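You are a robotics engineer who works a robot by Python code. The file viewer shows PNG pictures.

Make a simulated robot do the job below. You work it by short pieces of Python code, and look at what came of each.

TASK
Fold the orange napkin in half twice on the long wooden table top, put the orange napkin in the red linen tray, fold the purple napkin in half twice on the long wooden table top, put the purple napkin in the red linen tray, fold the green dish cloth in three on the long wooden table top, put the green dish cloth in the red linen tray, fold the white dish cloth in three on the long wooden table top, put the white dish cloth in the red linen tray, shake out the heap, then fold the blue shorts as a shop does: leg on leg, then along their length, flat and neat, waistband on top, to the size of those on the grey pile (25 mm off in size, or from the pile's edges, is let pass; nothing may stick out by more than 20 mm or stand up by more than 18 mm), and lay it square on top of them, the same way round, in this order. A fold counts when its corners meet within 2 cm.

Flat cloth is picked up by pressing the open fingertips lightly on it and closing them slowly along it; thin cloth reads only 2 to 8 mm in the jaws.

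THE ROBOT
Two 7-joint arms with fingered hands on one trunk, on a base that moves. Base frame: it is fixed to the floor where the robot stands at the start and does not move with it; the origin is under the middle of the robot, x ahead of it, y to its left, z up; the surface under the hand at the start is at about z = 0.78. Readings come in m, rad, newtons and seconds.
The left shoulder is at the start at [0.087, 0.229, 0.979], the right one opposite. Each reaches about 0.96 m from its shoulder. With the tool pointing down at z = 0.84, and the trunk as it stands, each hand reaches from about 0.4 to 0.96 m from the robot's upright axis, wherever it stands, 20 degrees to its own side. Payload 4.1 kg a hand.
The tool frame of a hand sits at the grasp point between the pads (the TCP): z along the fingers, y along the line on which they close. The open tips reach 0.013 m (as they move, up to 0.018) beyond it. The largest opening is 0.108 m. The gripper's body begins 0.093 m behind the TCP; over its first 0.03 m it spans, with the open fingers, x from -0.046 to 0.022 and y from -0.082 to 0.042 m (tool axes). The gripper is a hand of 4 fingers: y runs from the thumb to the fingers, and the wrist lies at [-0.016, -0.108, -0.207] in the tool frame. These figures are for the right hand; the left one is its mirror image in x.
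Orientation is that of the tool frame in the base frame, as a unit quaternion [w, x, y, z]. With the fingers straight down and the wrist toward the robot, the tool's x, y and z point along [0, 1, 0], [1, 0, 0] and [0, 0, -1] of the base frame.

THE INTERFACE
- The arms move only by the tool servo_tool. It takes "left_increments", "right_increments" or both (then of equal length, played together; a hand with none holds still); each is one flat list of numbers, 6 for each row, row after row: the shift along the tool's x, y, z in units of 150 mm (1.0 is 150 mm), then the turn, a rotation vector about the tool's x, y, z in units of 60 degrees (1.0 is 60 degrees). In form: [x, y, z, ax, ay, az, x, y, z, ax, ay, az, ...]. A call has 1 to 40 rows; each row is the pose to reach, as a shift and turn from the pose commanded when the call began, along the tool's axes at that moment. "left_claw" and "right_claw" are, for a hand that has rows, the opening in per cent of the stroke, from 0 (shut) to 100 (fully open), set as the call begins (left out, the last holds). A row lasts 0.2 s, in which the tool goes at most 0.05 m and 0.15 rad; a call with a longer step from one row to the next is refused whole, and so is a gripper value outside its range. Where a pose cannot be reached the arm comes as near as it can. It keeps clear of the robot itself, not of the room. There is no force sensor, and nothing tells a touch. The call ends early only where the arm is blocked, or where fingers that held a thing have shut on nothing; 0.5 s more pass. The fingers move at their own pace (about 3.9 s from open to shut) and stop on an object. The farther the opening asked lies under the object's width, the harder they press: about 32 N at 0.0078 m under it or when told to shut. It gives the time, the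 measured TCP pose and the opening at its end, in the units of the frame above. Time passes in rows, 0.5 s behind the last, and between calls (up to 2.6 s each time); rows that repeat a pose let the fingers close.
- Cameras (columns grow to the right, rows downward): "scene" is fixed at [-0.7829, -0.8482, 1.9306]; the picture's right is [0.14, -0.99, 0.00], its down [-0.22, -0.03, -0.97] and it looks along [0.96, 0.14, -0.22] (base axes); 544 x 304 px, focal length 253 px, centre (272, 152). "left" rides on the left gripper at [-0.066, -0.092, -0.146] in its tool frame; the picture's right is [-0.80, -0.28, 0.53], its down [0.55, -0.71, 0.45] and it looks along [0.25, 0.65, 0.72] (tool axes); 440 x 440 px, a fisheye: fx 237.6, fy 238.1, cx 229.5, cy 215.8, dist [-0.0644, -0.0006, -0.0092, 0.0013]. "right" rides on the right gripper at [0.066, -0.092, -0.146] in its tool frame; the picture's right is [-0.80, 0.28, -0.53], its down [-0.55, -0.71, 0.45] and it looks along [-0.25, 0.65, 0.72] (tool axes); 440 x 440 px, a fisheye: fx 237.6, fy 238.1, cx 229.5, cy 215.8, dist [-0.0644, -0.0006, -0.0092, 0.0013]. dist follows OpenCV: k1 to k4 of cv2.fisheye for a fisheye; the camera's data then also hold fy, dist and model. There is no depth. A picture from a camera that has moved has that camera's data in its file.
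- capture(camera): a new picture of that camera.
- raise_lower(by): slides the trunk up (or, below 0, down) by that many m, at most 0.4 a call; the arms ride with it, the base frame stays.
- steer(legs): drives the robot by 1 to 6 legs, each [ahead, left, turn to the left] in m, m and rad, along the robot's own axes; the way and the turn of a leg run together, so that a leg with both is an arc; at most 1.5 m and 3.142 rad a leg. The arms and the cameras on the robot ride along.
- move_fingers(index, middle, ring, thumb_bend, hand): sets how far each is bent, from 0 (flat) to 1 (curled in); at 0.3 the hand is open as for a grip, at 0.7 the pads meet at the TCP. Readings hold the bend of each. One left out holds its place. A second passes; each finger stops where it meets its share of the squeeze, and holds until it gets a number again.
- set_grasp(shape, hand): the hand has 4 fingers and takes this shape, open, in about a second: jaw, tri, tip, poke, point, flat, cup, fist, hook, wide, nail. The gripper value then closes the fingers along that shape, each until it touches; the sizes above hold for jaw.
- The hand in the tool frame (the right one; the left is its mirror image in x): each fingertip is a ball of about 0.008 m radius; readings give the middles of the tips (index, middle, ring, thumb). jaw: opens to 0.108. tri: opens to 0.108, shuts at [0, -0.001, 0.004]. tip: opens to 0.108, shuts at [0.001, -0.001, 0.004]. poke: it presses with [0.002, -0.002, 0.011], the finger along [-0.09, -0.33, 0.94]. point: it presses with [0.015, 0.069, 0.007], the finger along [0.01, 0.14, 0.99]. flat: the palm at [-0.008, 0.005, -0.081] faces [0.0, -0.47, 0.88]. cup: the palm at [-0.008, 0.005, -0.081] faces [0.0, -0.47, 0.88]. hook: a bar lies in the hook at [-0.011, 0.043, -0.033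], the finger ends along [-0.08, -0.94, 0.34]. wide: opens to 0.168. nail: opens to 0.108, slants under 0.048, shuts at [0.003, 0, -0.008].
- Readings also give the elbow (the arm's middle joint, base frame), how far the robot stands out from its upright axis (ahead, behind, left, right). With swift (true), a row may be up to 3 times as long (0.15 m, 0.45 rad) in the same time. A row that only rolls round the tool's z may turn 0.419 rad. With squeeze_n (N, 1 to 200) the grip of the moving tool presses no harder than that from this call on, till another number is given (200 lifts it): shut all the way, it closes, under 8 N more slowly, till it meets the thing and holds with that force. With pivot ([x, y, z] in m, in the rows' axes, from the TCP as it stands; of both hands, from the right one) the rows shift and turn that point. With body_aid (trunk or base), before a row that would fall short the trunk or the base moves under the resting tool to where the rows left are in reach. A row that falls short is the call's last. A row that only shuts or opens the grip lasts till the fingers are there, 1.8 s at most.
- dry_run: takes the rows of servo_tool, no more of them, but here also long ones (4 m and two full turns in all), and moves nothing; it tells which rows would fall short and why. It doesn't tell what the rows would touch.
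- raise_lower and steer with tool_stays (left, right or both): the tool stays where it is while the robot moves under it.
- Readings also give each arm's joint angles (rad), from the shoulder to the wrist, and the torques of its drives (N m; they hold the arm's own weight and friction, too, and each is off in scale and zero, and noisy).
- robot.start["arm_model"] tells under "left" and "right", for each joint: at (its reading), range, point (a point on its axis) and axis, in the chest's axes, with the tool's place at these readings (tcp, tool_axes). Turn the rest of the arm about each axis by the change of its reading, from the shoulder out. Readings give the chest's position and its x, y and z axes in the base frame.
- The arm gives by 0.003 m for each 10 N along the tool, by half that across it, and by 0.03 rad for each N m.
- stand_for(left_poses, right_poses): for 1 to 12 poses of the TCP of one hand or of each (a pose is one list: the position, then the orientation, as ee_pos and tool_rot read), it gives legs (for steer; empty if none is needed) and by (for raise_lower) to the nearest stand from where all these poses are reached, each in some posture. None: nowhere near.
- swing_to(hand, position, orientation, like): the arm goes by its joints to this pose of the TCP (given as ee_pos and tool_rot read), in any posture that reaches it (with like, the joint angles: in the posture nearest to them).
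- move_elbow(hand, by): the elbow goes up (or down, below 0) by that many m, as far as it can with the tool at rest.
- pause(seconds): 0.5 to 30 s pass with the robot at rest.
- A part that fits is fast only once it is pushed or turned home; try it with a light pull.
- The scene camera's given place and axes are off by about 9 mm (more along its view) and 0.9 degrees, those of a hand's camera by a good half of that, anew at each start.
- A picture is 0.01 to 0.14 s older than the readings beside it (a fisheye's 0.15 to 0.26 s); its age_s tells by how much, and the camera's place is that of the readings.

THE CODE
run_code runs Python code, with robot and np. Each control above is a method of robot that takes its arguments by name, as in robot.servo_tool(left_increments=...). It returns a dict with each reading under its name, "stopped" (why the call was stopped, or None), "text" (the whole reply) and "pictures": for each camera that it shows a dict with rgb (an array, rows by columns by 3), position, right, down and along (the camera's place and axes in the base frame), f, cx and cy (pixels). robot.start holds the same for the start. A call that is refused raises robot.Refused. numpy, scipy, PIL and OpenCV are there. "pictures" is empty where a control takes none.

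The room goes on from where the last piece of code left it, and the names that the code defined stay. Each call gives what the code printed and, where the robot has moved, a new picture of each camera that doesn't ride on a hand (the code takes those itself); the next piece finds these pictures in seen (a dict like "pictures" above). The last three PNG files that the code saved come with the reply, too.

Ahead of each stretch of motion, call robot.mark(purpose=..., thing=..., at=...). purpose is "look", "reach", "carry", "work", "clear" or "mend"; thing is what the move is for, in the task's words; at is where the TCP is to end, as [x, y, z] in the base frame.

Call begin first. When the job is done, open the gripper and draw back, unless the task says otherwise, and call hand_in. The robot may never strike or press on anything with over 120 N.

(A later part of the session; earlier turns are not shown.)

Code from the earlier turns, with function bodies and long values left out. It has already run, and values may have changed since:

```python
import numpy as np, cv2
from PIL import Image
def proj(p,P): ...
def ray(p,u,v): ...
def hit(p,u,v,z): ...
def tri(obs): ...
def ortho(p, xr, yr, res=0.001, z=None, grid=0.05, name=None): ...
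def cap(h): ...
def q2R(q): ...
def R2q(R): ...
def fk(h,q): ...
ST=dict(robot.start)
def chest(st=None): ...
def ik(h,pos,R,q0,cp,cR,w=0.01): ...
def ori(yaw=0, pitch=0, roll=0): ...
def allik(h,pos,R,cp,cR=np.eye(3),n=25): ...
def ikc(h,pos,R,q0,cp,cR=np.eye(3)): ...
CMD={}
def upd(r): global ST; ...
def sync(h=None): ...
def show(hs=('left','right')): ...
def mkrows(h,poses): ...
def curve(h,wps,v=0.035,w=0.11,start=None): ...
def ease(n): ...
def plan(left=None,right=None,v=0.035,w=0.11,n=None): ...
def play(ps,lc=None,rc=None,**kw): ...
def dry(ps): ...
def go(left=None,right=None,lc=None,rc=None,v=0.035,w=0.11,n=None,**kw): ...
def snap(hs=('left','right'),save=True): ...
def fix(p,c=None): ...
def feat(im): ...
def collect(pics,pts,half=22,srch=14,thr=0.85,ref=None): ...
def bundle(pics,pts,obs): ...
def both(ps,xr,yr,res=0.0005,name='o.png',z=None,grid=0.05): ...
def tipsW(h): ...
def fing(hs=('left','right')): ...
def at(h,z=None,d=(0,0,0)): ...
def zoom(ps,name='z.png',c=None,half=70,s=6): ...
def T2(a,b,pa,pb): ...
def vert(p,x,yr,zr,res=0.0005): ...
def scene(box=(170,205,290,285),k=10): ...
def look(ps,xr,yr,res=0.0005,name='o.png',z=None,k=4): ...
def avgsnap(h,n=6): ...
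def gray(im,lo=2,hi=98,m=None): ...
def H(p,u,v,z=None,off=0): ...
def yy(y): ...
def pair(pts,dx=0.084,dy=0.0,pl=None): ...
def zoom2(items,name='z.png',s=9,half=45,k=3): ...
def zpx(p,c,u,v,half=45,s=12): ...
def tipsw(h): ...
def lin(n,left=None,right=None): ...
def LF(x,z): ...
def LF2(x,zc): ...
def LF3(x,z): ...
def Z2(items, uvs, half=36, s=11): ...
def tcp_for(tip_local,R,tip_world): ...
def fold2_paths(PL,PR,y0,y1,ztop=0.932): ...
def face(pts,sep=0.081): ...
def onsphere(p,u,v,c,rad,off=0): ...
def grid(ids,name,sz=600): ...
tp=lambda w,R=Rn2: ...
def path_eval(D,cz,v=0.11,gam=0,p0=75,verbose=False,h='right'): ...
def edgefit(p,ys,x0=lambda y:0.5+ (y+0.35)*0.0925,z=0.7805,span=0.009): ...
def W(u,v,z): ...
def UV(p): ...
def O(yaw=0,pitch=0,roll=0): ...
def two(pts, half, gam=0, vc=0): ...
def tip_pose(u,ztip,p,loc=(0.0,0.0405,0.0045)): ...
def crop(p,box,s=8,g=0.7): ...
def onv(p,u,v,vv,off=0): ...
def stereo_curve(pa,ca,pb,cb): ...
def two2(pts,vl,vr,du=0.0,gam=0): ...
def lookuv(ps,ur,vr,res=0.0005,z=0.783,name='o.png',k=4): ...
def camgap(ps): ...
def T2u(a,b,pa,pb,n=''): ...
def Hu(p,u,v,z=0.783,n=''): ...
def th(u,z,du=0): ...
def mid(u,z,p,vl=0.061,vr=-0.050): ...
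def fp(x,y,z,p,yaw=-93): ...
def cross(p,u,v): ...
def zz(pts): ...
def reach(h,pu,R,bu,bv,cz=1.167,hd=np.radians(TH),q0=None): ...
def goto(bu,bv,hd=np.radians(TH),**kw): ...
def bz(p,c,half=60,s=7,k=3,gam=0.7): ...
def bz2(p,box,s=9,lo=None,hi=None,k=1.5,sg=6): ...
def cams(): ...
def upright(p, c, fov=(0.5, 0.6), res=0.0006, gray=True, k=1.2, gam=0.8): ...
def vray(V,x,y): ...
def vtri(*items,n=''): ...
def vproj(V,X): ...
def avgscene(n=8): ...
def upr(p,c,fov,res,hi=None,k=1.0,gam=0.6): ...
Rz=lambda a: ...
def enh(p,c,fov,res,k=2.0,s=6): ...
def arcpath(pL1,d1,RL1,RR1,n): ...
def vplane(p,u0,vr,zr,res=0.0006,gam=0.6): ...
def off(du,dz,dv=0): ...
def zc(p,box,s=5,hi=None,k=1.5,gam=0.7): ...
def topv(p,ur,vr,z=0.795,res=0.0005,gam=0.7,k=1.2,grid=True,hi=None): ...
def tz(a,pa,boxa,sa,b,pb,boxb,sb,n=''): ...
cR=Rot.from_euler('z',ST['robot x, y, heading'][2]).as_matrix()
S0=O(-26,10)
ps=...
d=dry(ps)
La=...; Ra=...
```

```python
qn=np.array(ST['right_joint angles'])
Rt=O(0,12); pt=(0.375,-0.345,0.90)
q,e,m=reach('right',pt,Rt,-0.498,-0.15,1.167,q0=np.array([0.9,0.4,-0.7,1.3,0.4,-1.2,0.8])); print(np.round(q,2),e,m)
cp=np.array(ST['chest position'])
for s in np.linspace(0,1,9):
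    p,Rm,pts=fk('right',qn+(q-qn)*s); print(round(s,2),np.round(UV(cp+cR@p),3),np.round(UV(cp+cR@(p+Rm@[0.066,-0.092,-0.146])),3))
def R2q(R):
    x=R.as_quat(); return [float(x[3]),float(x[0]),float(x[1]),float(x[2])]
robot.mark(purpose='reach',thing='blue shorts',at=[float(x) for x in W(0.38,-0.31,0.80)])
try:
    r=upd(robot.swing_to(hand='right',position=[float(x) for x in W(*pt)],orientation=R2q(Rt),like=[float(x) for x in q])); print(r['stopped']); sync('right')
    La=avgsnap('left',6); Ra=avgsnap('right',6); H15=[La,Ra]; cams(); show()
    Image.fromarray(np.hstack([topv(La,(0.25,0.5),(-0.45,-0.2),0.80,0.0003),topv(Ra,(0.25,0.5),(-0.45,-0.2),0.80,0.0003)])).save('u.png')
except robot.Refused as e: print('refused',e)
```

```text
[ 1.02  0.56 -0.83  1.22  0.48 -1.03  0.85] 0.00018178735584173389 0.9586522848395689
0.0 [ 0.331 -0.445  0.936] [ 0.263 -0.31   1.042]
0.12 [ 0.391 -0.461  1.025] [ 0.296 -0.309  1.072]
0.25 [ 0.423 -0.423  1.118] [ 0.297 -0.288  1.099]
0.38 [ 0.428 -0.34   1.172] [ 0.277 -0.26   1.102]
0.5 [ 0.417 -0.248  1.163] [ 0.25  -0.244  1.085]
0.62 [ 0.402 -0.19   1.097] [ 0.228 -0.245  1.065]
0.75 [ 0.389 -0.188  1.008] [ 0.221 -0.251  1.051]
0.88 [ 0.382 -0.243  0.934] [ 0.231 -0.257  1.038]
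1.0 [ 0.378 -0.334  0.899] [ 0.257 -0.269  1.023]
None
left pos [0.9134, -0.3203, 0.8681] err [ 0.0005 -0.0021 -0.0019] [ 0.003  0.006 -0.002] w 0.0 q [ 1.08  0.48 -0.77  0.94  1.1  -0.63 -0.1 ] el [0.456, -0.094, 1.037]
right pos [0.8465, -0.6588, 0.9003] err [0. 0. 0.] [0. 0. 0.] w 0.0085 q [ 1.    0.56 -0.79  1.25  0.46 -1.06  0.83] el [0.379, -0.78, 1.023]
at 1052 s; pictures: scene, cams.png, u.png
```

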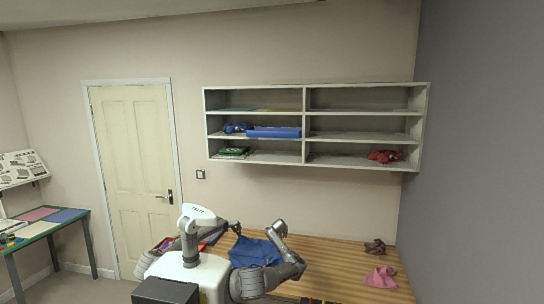

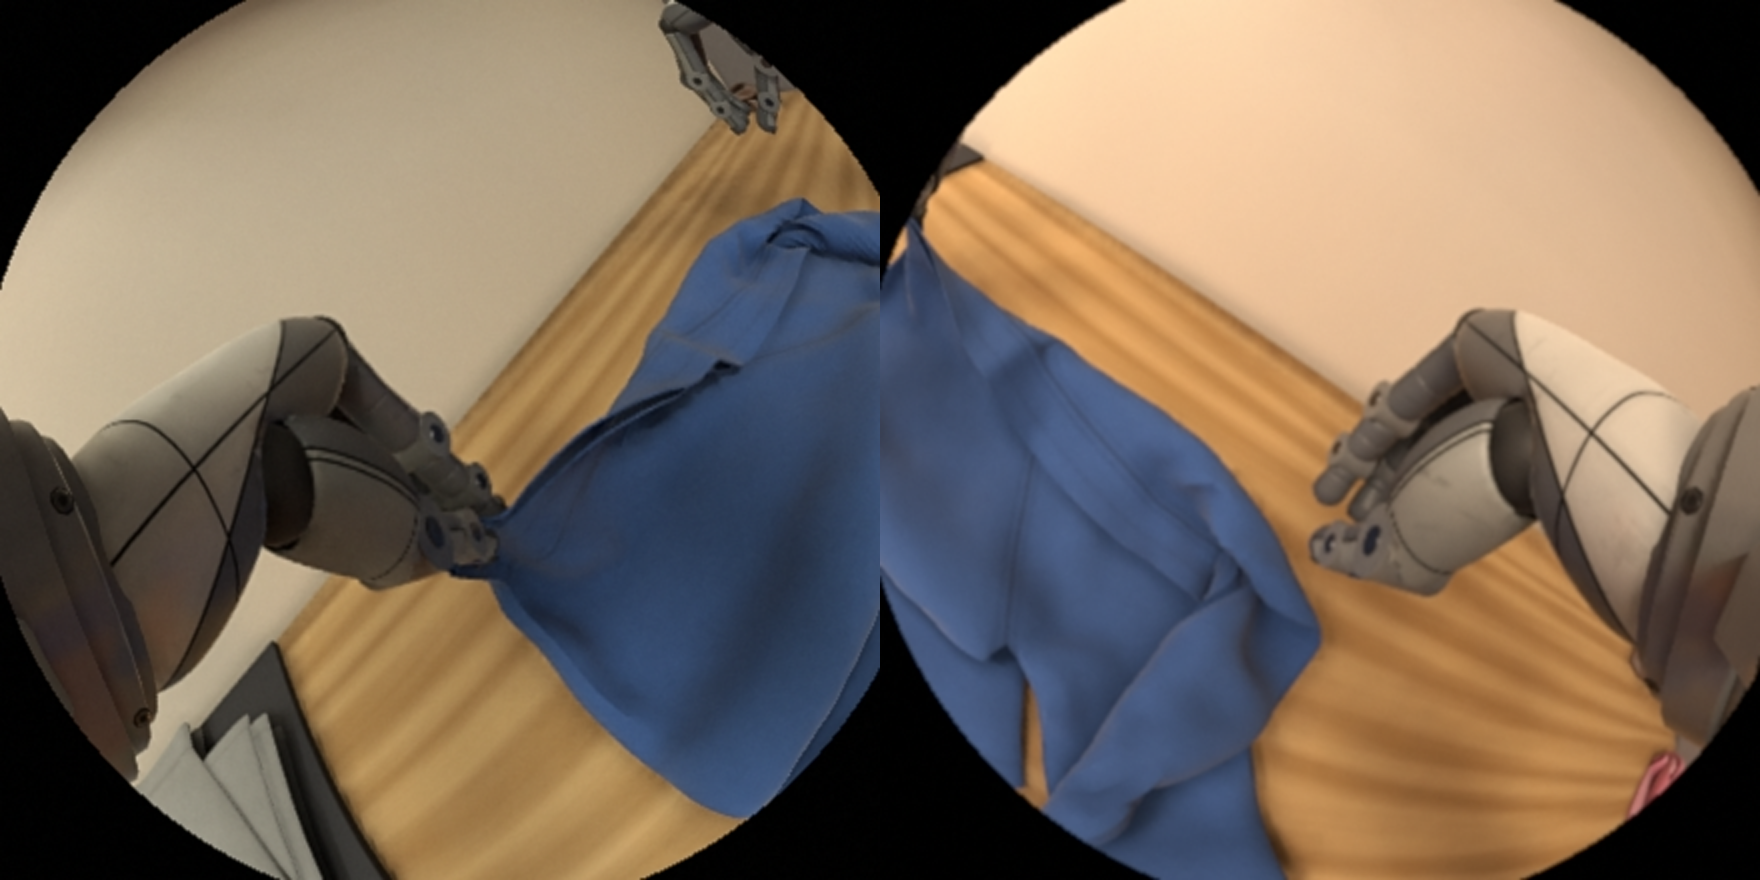

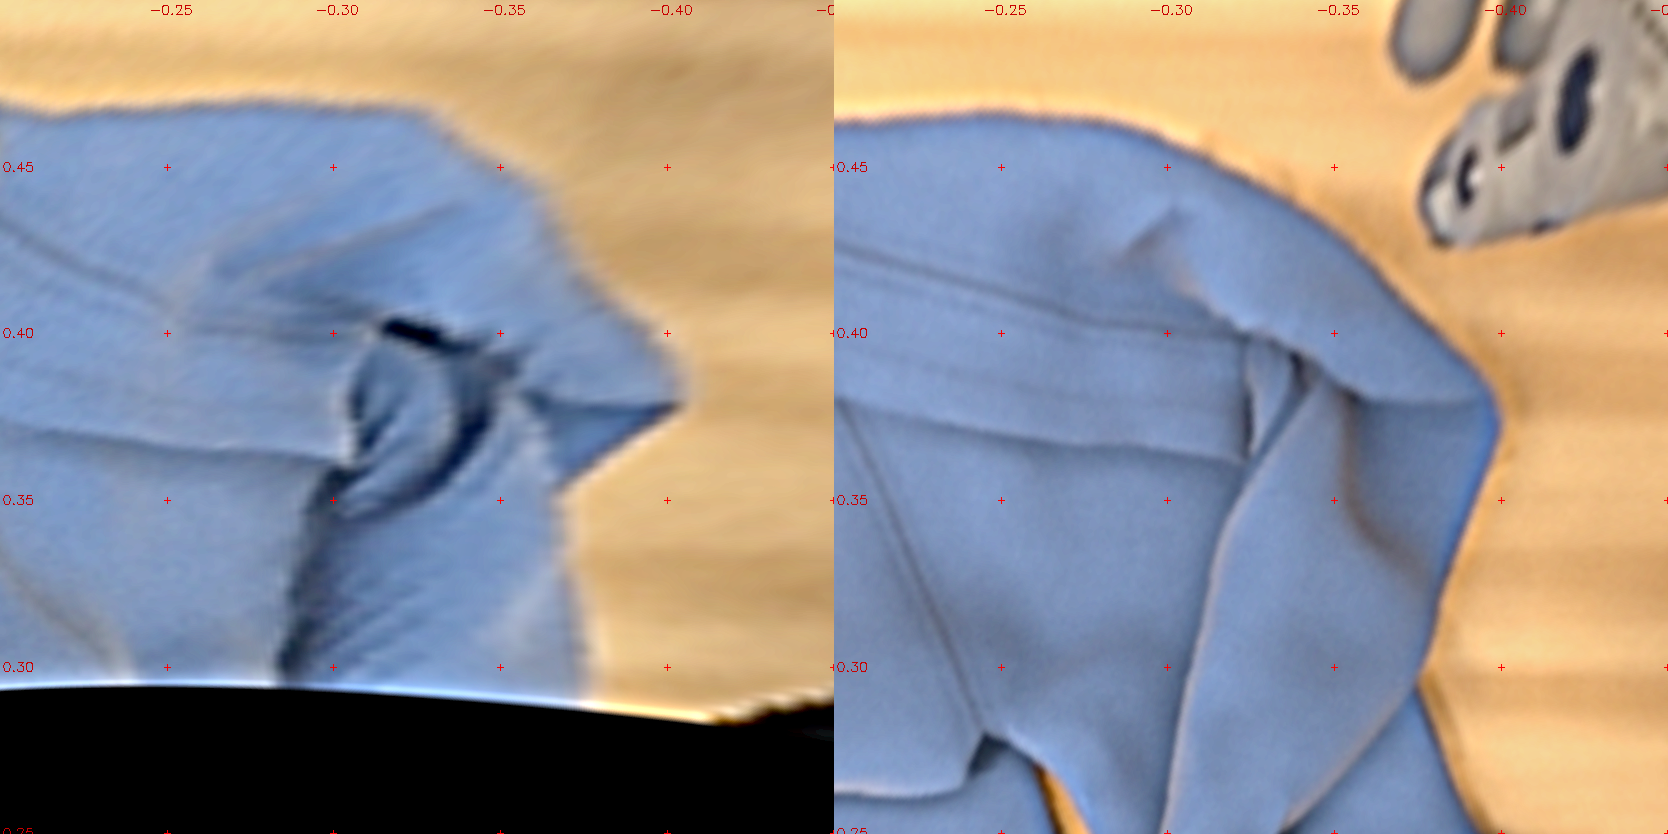

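```python
RP=O(-3,0.8)
ps=plan(right=[(W(0.378,-0.295,0.84),O(-3,4)),(W(0.380,-0.287,0.806),RP)],v=0.016)
d=dry(ps); print(camgap(dict(left=[CMD['left']]*len(ps['right']),right=ps['right'])))
if 'every row is in reach' in d['text']:
    play(ps,rc=33)
    La=avgsnap('left',4); Ra=avgsnap('right',4); cams(); show(); print(np.round([UV(t) for t in tipsw('right')],4)); fing(('right',))
    Image.fromarray(np.hstack([zc(La,(320,80,440,200),7,hi=120),zc(Ra,(160,200,280,320),7)])).save('z.png')
```

```text
every row is in reach
right fingertips at the last pose, as now bent (base frame): [[0.868, -0.594, 0.801], [0.866, -0.612, 0.802], [0.865, -0.63, 0.806], [0.843, -0.599, 0.802]]
0.23573548140070574
left pos [0.9133, -0.32, 0.8685] err [ 0.0004 -0.0018 -0.0015] [ 0.003  0.006 -0.002] w 0.0 q [ 1.08  0.48 -0.77  0.94  1.1  -0.63 -0.1 ] el [0.456, -0.094, 1.037]
right pos [0.8562, -0.6006, 0.8057] err [-0.0001  0.0005 -0.0003] [-0.005 -0.003  0.005] w 0.0347 q [ 1.09  0.32 -0.86  0.84  0.54 -1.01  0.79] el [0.408, -0.687, 1.02]
[[ 0.4051 -0.2786  0.8008]
 [ 0.4063 -0.2979  0.8019]
 [ 0.4052 -0.3155  0.8064]
 [ 0.3542 -0.2868  0.8024]]
right w 0.0347 bend [0.57, 0.57, 0.57, 0.57] tips [[0.0091, 0.0248, 0.0053], [-0.0101, 0.0269, 0.0043], [-0.0278, 0.0267, -0.0001], [-0.0015, -0.0256, 0.0029]] tq [31.37, 4.98, 6.88, 9.75, -2.14, 0.39, -0.12]
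at 1054 s; pictures: scene, cams.png, z.png
```

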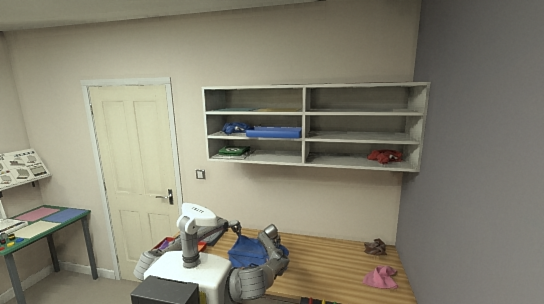

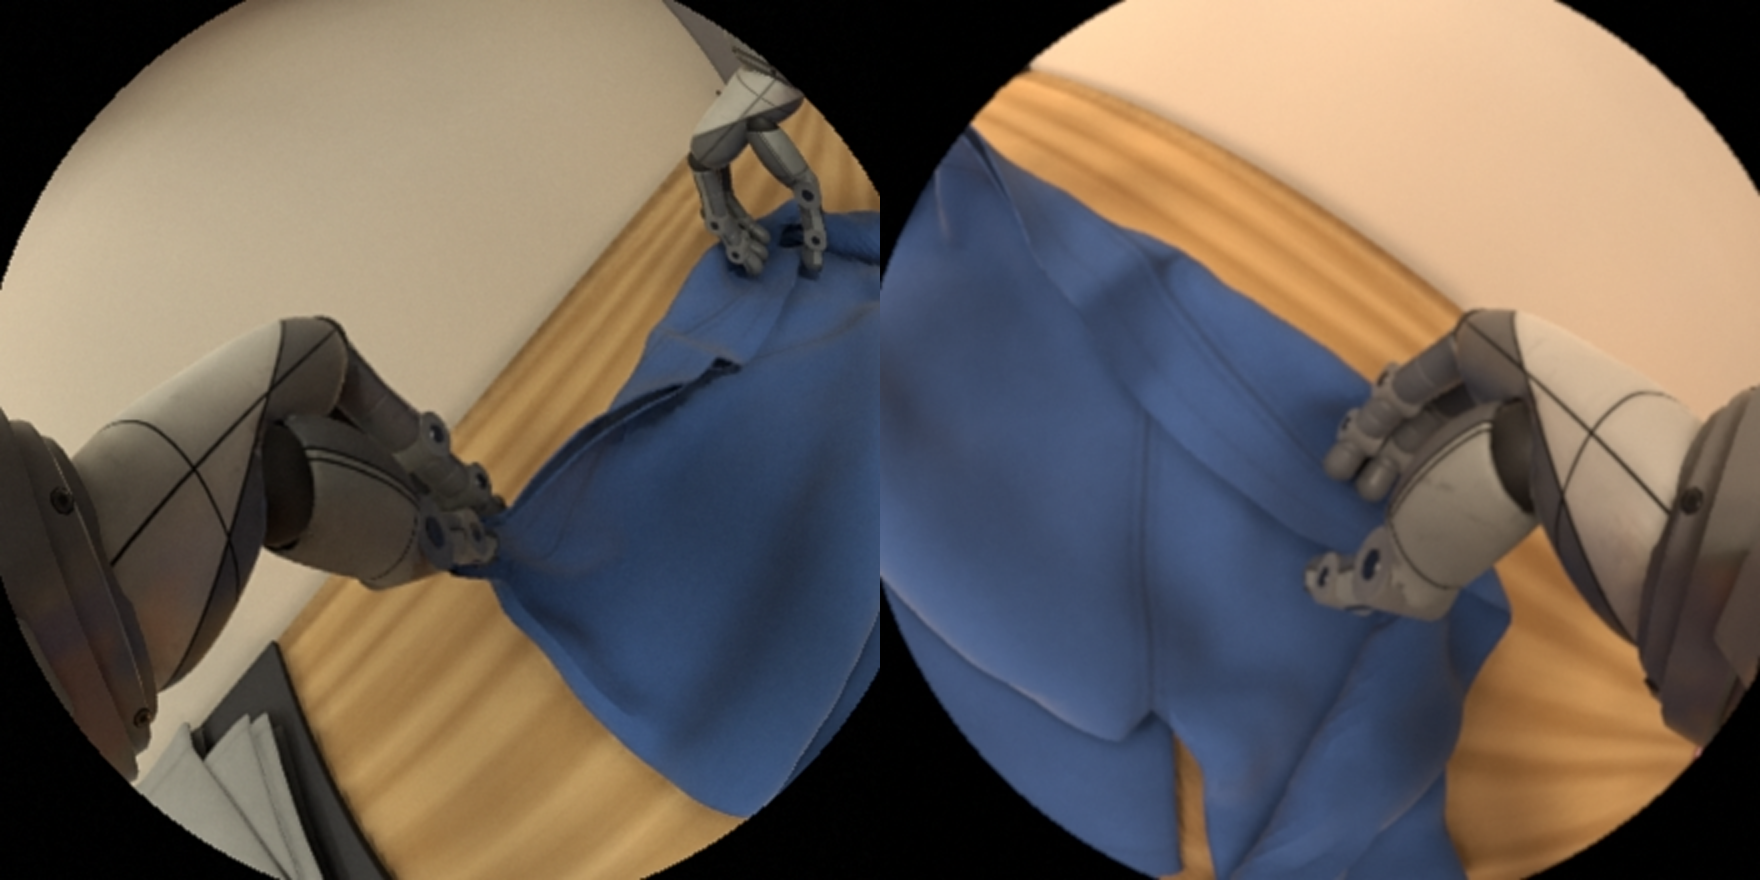

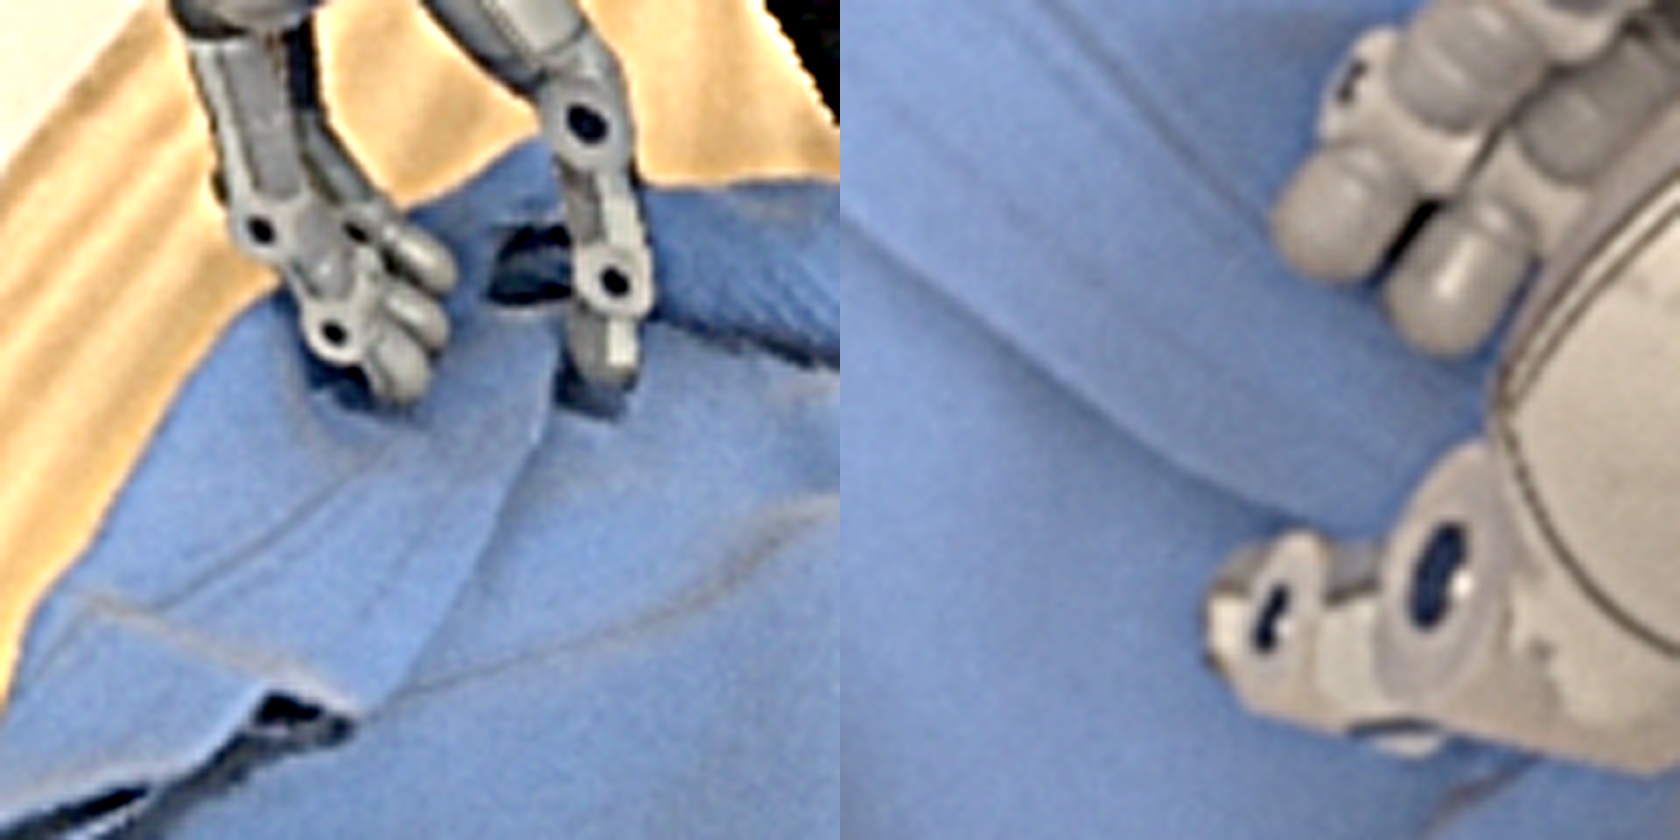

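```python
RP=O(-3,2.4)
play(lin(3,right=(W(0.380,-0.289,0.7972),RP)))
La=avgsnap('left',4); Ra=avgsnap('right',4); show(('right',)); print(np.round([UV(t) for t in tipsw('right')],4)); fing(('right',))
Image.fromarray(np.hstack([zc(La,(345,95,425,175),10,hi=120),zc(Ra,(180,220,260,300),10)])).save('z.png')
```

```text
right pos [0.8561, -0.6024, 0.7977] err [-0.0001  0.0007  0.0005] [-0.    -0.001  0.008] w 0.0354 q [ 1.06  0.33 -0.86  0.86  0.5  -0.98  0.81] el [0.403, -0.691, 1.012]
[[ 0.4053 -0.2803  0.7935]
 [ 0.4044 -0.2993  0.7952]
 [ 0.405  -0.3176  0.7983]
 [ 0.3544 -0.2887  0.7937]]
right w 0.0354 bend [0.57, 0.57, 0.57, 0.57] tips [[0.0091, 0.0248, 0.0053], [-0.0099, 0.0249, 0.0036], [-0.0282, 0.0264, 0.0005], [-0.0015, -0.0256, 0.0029]] tq [29.89, 5.81, 6.37, 8.97, -1.76, 0.27, -0.09]
at 1055 s; pictures: scene, z.png
```

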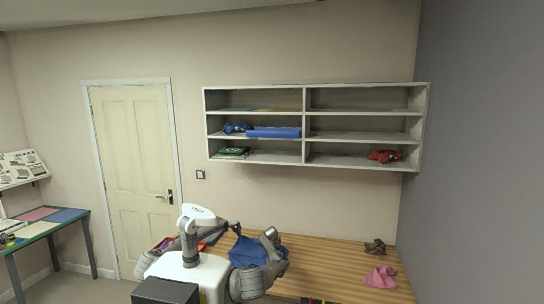

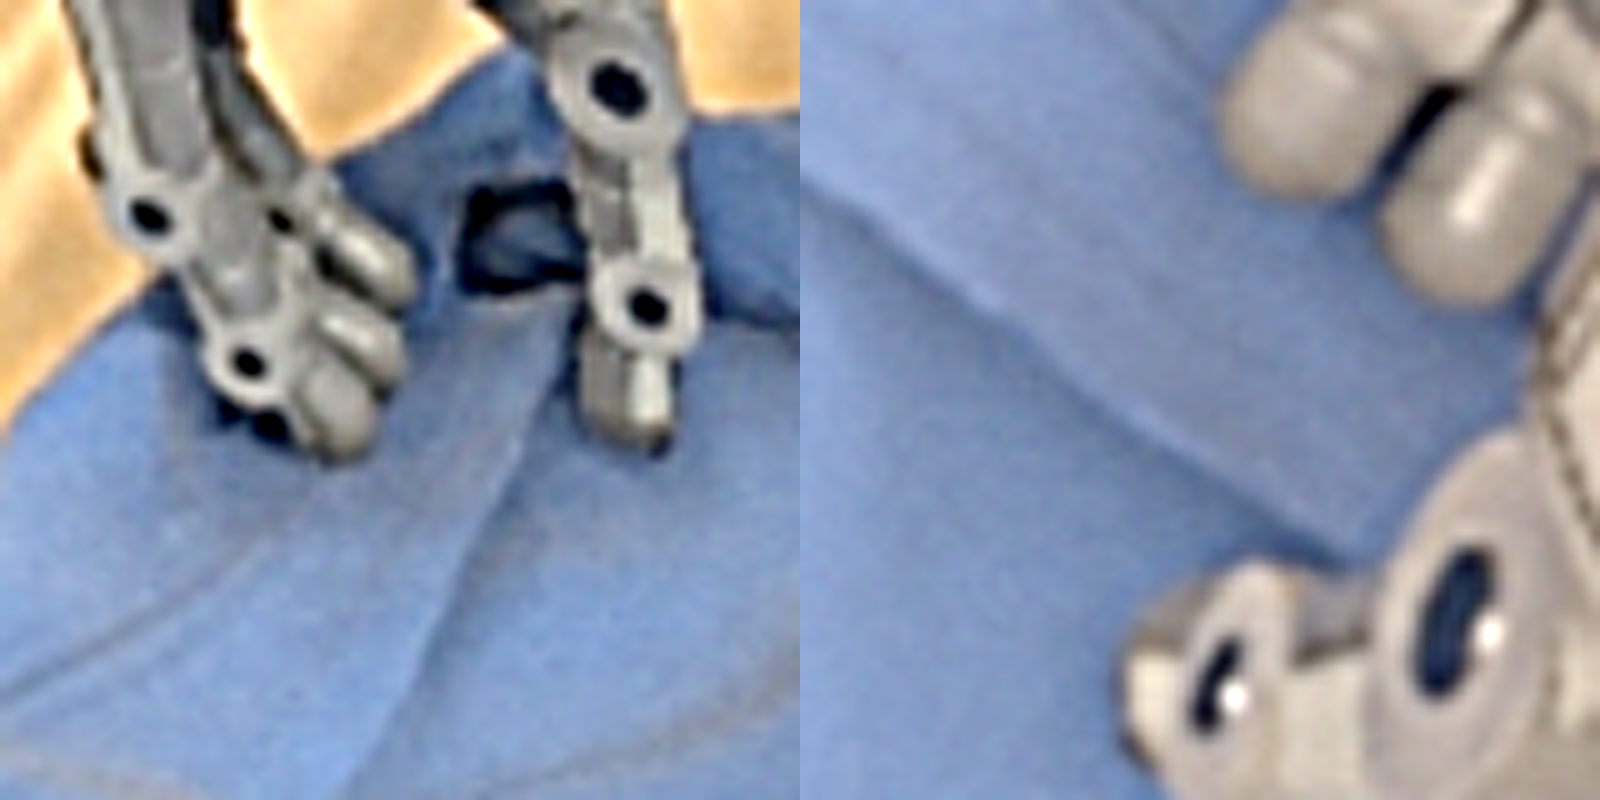

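```python
p0=CMD['right'][0]
rows=[(p0+off(min(0.002*i,0.012),0.0),RP) for i in range(1,11)]
r=play({'right':rows},rc=0,squeeze_n=32)
La=avgsnap('left',4); Ra=avgsnap('right',4); show(('right',)); fing(('right',))
Image.fromarray(np.hstack([zc(La,(335,90,425,180),9,hi=120),zc(Ra,(170,220,260,310),9)])).save('z.png')
```

```text
right pos [0.8686, -0.6038, 0.7977] err [0.0005 0.0004 0.0005] [0.002 0.001 0.008] w 0.0 q [ 1.11  0.29 -0.86  0.73  0.54 -0.93  0.77] el [0.412, -0.673, 1.024]
right w 0.0 bend [0.7, 0.72, 0.72, 0.71] tips [[0.0085, 0.0023, 0.0035], [-0.0121, -0.0013, 0.0025], [-0.0268, -0.0019, -0.0007], [0.0016, -0.0059, 0.0025]] tq [30.8, 5.22, 5.6, 8.25, -1.67, 0.29, -0.14]
at 1058 s; pictures: scene, z.png
```

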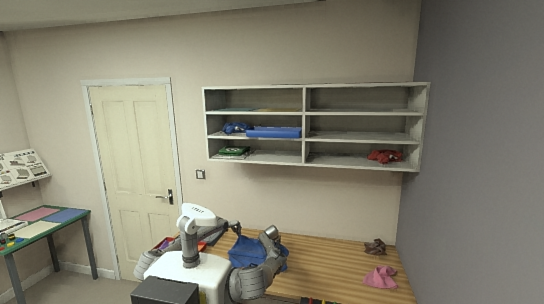

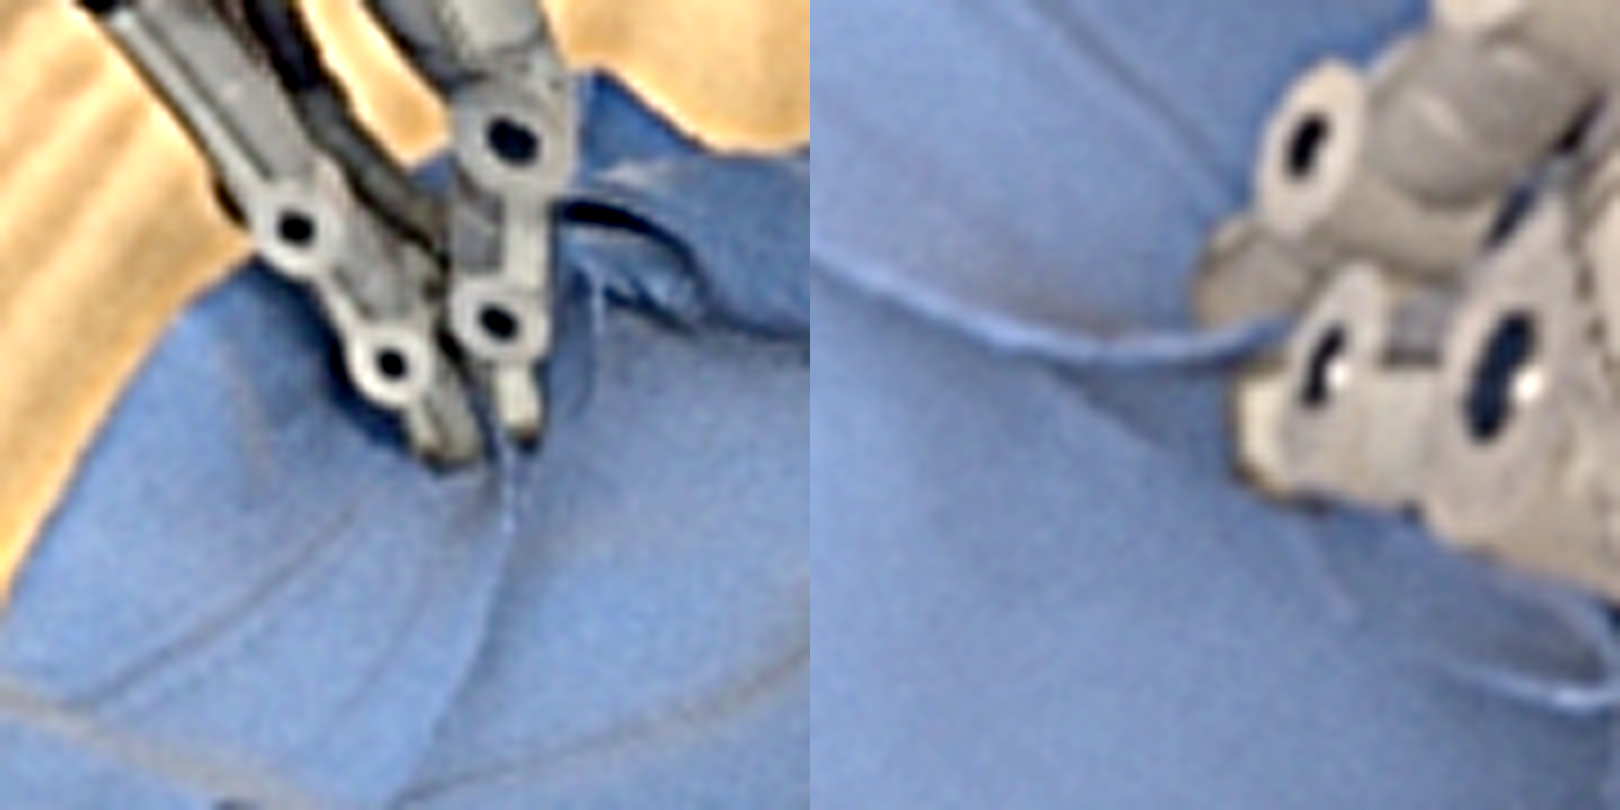

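```python
robot.mark(purpose='work',thing='blue shorts',at=[float(x) for x in W(0.37,-0.315,1.31)])
ps=plan(left=[(W(0.405,0.002,0.90),O(-20,25)),(W(0.39,0.003,0.98),O(-6,32))],right=[(W(0.395,-0.293,0.83),O(-2,8)),(W(0.395,-0.305,0.90),O(0,20)),(W(0.39,-0.312,0.98),O(4,32))],v=0.02)
print(camgap(ps),np.round([np.linalg.norm(a[0]-b[0]) for a,b in zip(ps['left'],ps['right'])],3))
d=dry(ps)
if 'every row is in reach' in d['text']:
    play(ps)
    La=avgsnap('left',3); Ra=avgsnap('right',3); cams(); show(); fing()
```

```text
0.2106121096929102 [0.299 0.299 0.301 0.303 0.306 0.309 0.31  0.312 0.314 0.315 0.315]
every row is in reach
left fingertips at the last pose, as now bent (base frame): [[0.899, -0.326, 0.977], [0.9, -0.308, 0.977], [0.899, -0.288, 0.978], [0.891, -0.317, 0.972]]
right fingertips at the last pose, as now bent (base frame): [[0.867, -0.616, 0.977], [0.863, -0.638, 0.978], [0.86, -0.653, 0.98], [0.86, -0.625, 0.974]]
left pos [0.8938, -0.3147, 0.9785] err [ 0.0005 -0.0014 -0.0015] [-0.     0.001 -0.001] w 0.0 q [ 0.91  0.41 -0.56  1.34  0.11 -0.89  0.74] el [0.425, -0.093, 0.977]
right pos [0.8632, -0.6266, 0.9797] err [-0.0008  0.0003 -0.0003] [ 0.    -0.002  0.007] w 0.0 q [ 0.95  0.57 -0.77  1.39  0.13 -0.87  0.99] el [0.366, -0.79, 1.009]
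left w 0.0 bend [0.68, 0.71, 0.72, 0.7] tips [[-0.0101, 0.0055, 0.0055], [0.008, 0.0026, 0.0041], [0.0271, 0.0005, 0.0], [-0.0008, -0.0051, 0.0039]] tq [26.74, 6.57, 7.86, 7.95, -1.47, 0.98, 0.18]
right w 0.0 bend [0.7, 0.72, 0.72, 0.72] tips [[0.01, 0.0018, 0.0033], [-0.0121, -0.0013, 0.0025], [-0.0268, -0.0019, -0.0007], [0.0005, -0.0063, 0.0032]] tq [29.95, 6.6, 9.45, 10.26, -2.11, 0.64, 0.04]
at 1062 s; pictures: scene, cams.png
```

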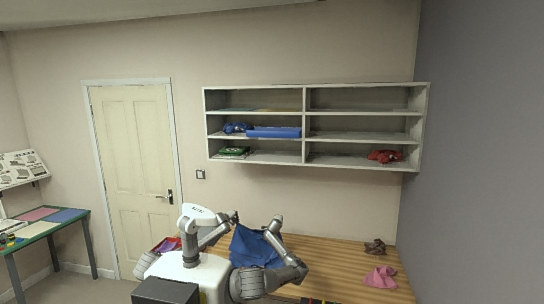

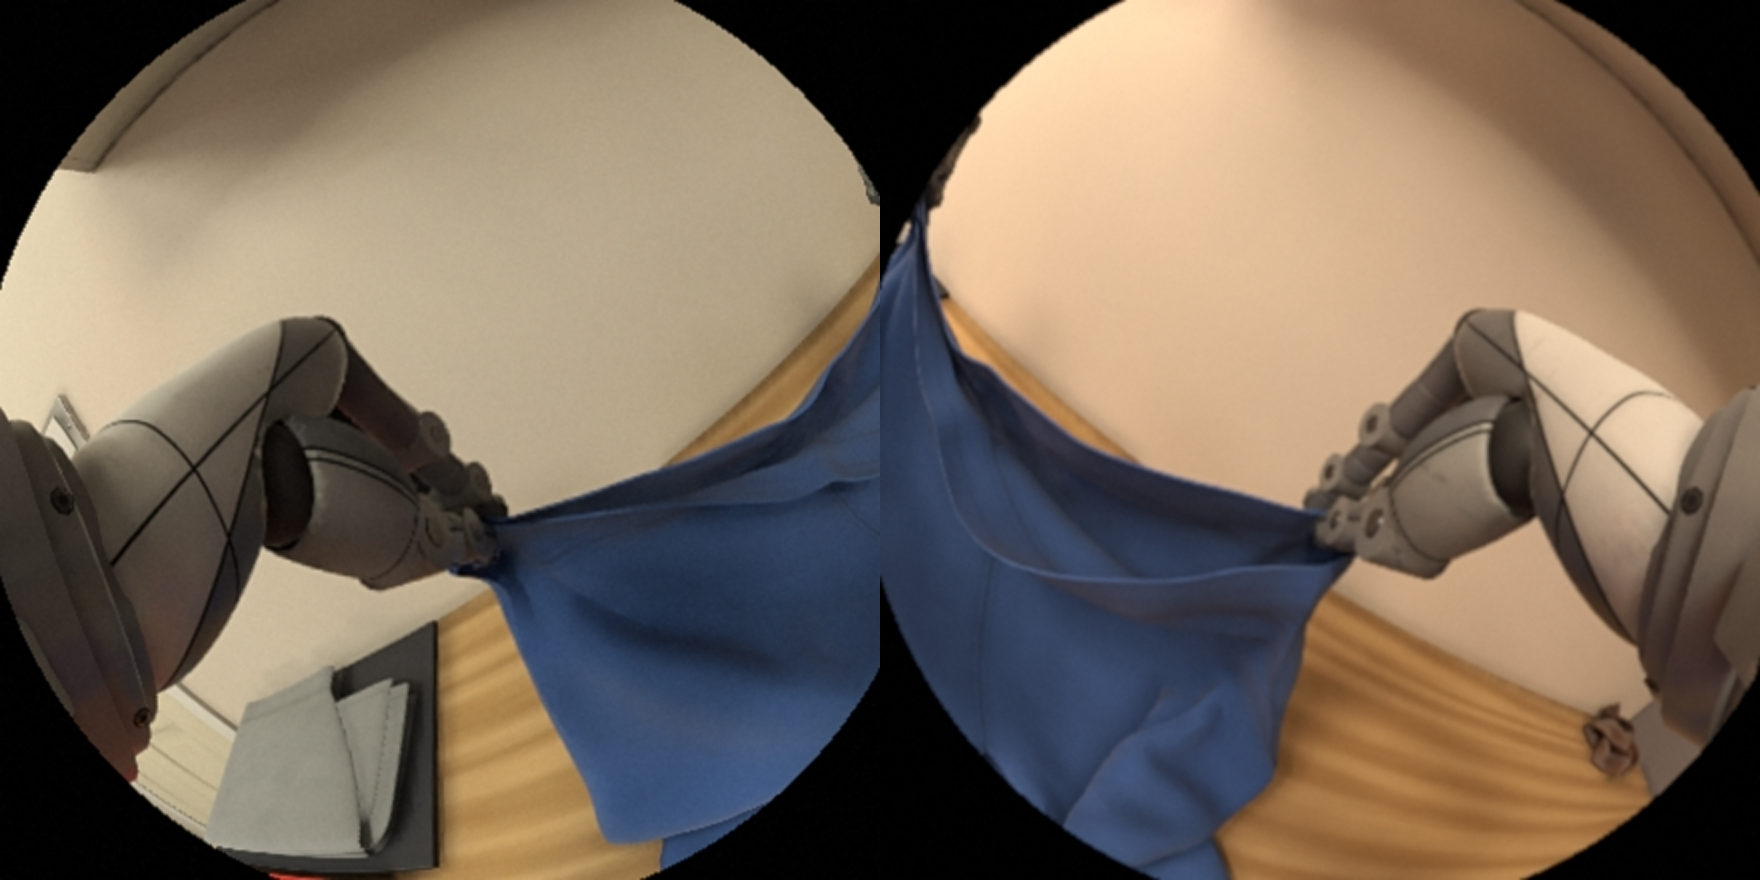

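```python
ps=plan(left=[(W(0.36,0.006,1.15),O(0,42)),(W(0.345,0.008,1.31),O(0,50))],right=[(W(0.36,-0.316,1.15),O(2,42)),(W(0.345,-0.317,1.31),O(0,50))],v=0.035)
print(camgap(ps))
d=dry(ps)
if 'every row is in reach' in d['text']:
    play(ps)
    La=avgsnap('left',3); Ra=avgsnap('right',3); cams(); show(); fing(); scene((190,150,320,280),8)
```

```text
0.1930000000000001
every row is in reach
left fingertips at the last pose, as now bent (base frame): [[0.856, -0.317, 1.309], [0.856, -0.299, 1.308], [0.853, -0.278, 1.308], [0.85, -0.307, 1.302]]
right fingertips at the last pose, as now bent (base frame): [[0.822, -0.617, 1.309], [0.817, -0.639, 1.308], [0.813, -0.653, 1.309], [0.816, -0.626, 1.303]]
left pos [0.8501, -0.3059, 1.3086] err [ 0.0012 -0.0018 -0.0014] [0.    0.005 0.006] w 0.0 q [ 1.23  0.48 -0.42  1.58  0.06 -1.23  0.74] el [0.477, -0.103, 1.104]
right pos [0.8172, -0.6265, 1.3095] err [-0.0015  0.0012 -0.0005] [ 0.    -0.001  0.006] w 0.0 q [ 1.27  0.71 -0.64  1.64  0.18 -1.18  0.96] el [0.4, -0.807, 1.144]
left w 0.0 bend [0.68, 0.71, 0.72, 0.7] tips [[-0.0101, 0.0055, 0.0055], [0.008, 0.0026, 0.0041], [0.0271, 0.0005, 0.0], [-0.0008, -0.0051, 0.0039]] tq [27.74, 7.04, 6.83, 4.75, -1.43, 1.17, 0.06]
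right w 0.0 bend [0.7, 0.72, 0.72, 0.72] tips [[0.01, 0.0018, 0.0033], [-0.0122, -0.002, 0.0024], [-0.0268, -0.0019, -0.0007], [0.0005, -0.0063, 0.0032]] tq [30.56, 7.43, 10.52, 6.66, -2.14, 0.55, -0.06]
at 1067 s; pictures: scene, cams.png, s.png
```

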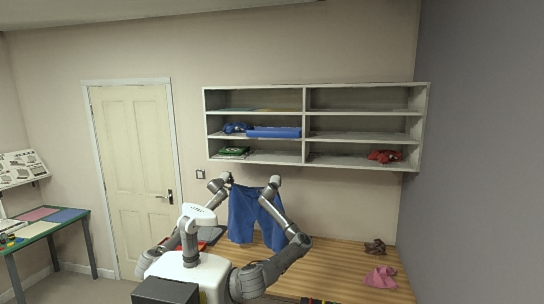

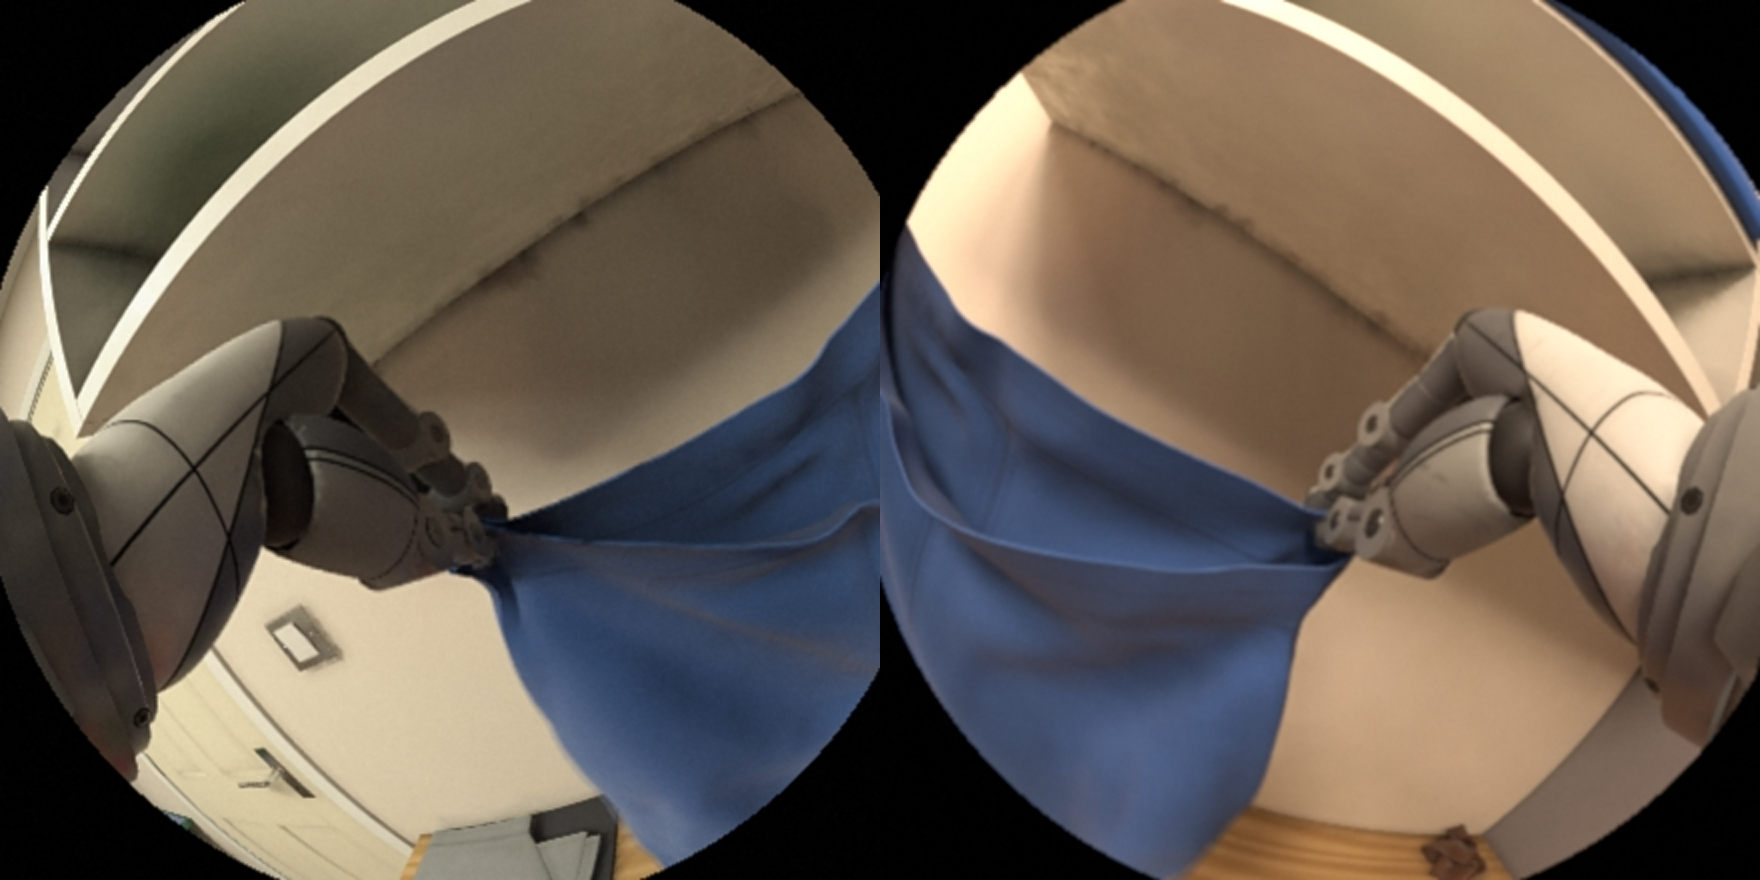

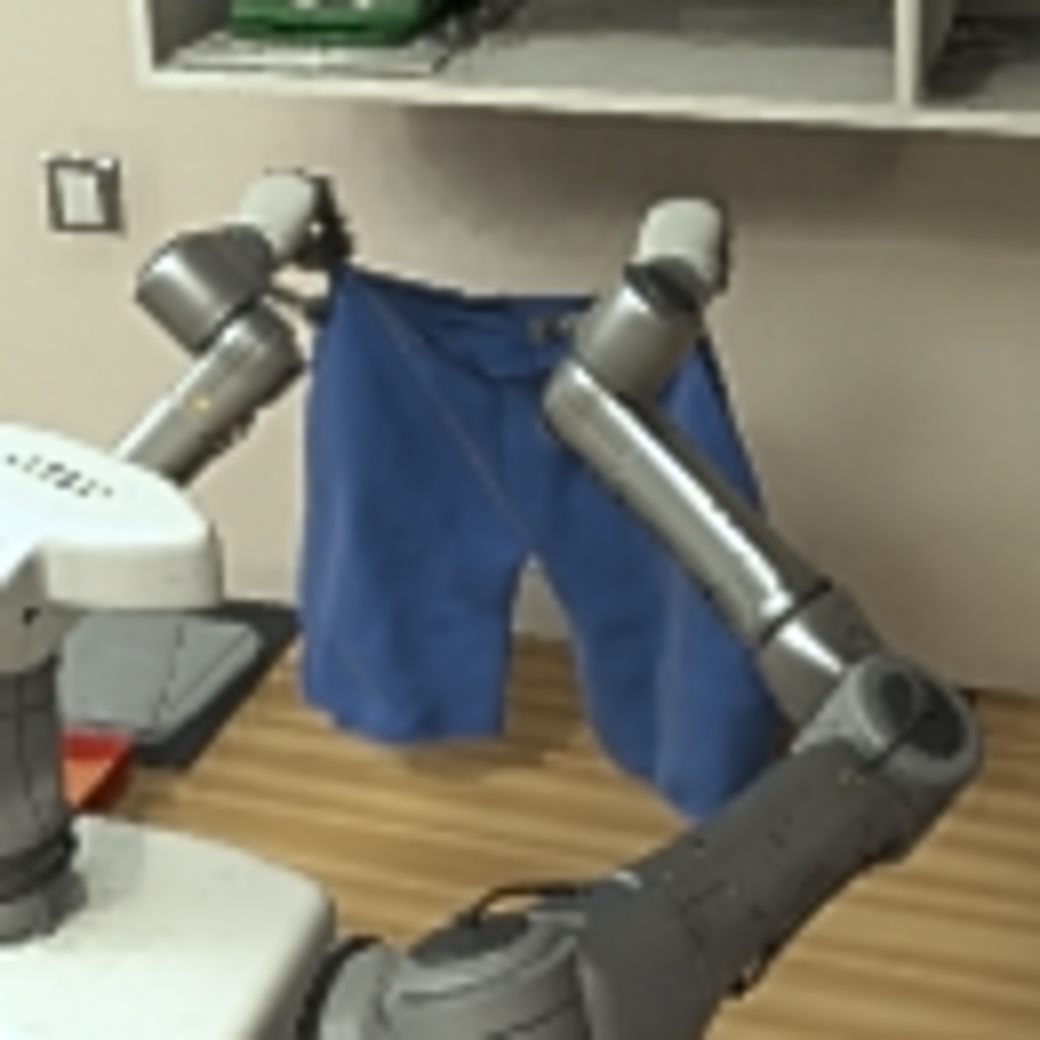

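```python
La=avgsnap('left',5); Ra=avgsnap('right',5); H16=[La,Ra]; cams()
im=np.mean([robot.capture(camera='scene')['pictures']['scene']['rgb'] for i in range(10)],0).astype(np.float32)[178:262,220:296]
g=cv2.resize(np.clip(im/150,0,1.3)**0.7,None,fx=13,fy=13,interpolation=cv2.INTER_CUBIC); g=g+1.5*(g-cv2.GaussianBlur(g,(0,0),20)); Image.fromarray(np.clip(g*215,0,255).astype(np.uint8)).save('s.png')
```

```text
at 1073 s; pictures: cams.png, s.png
```

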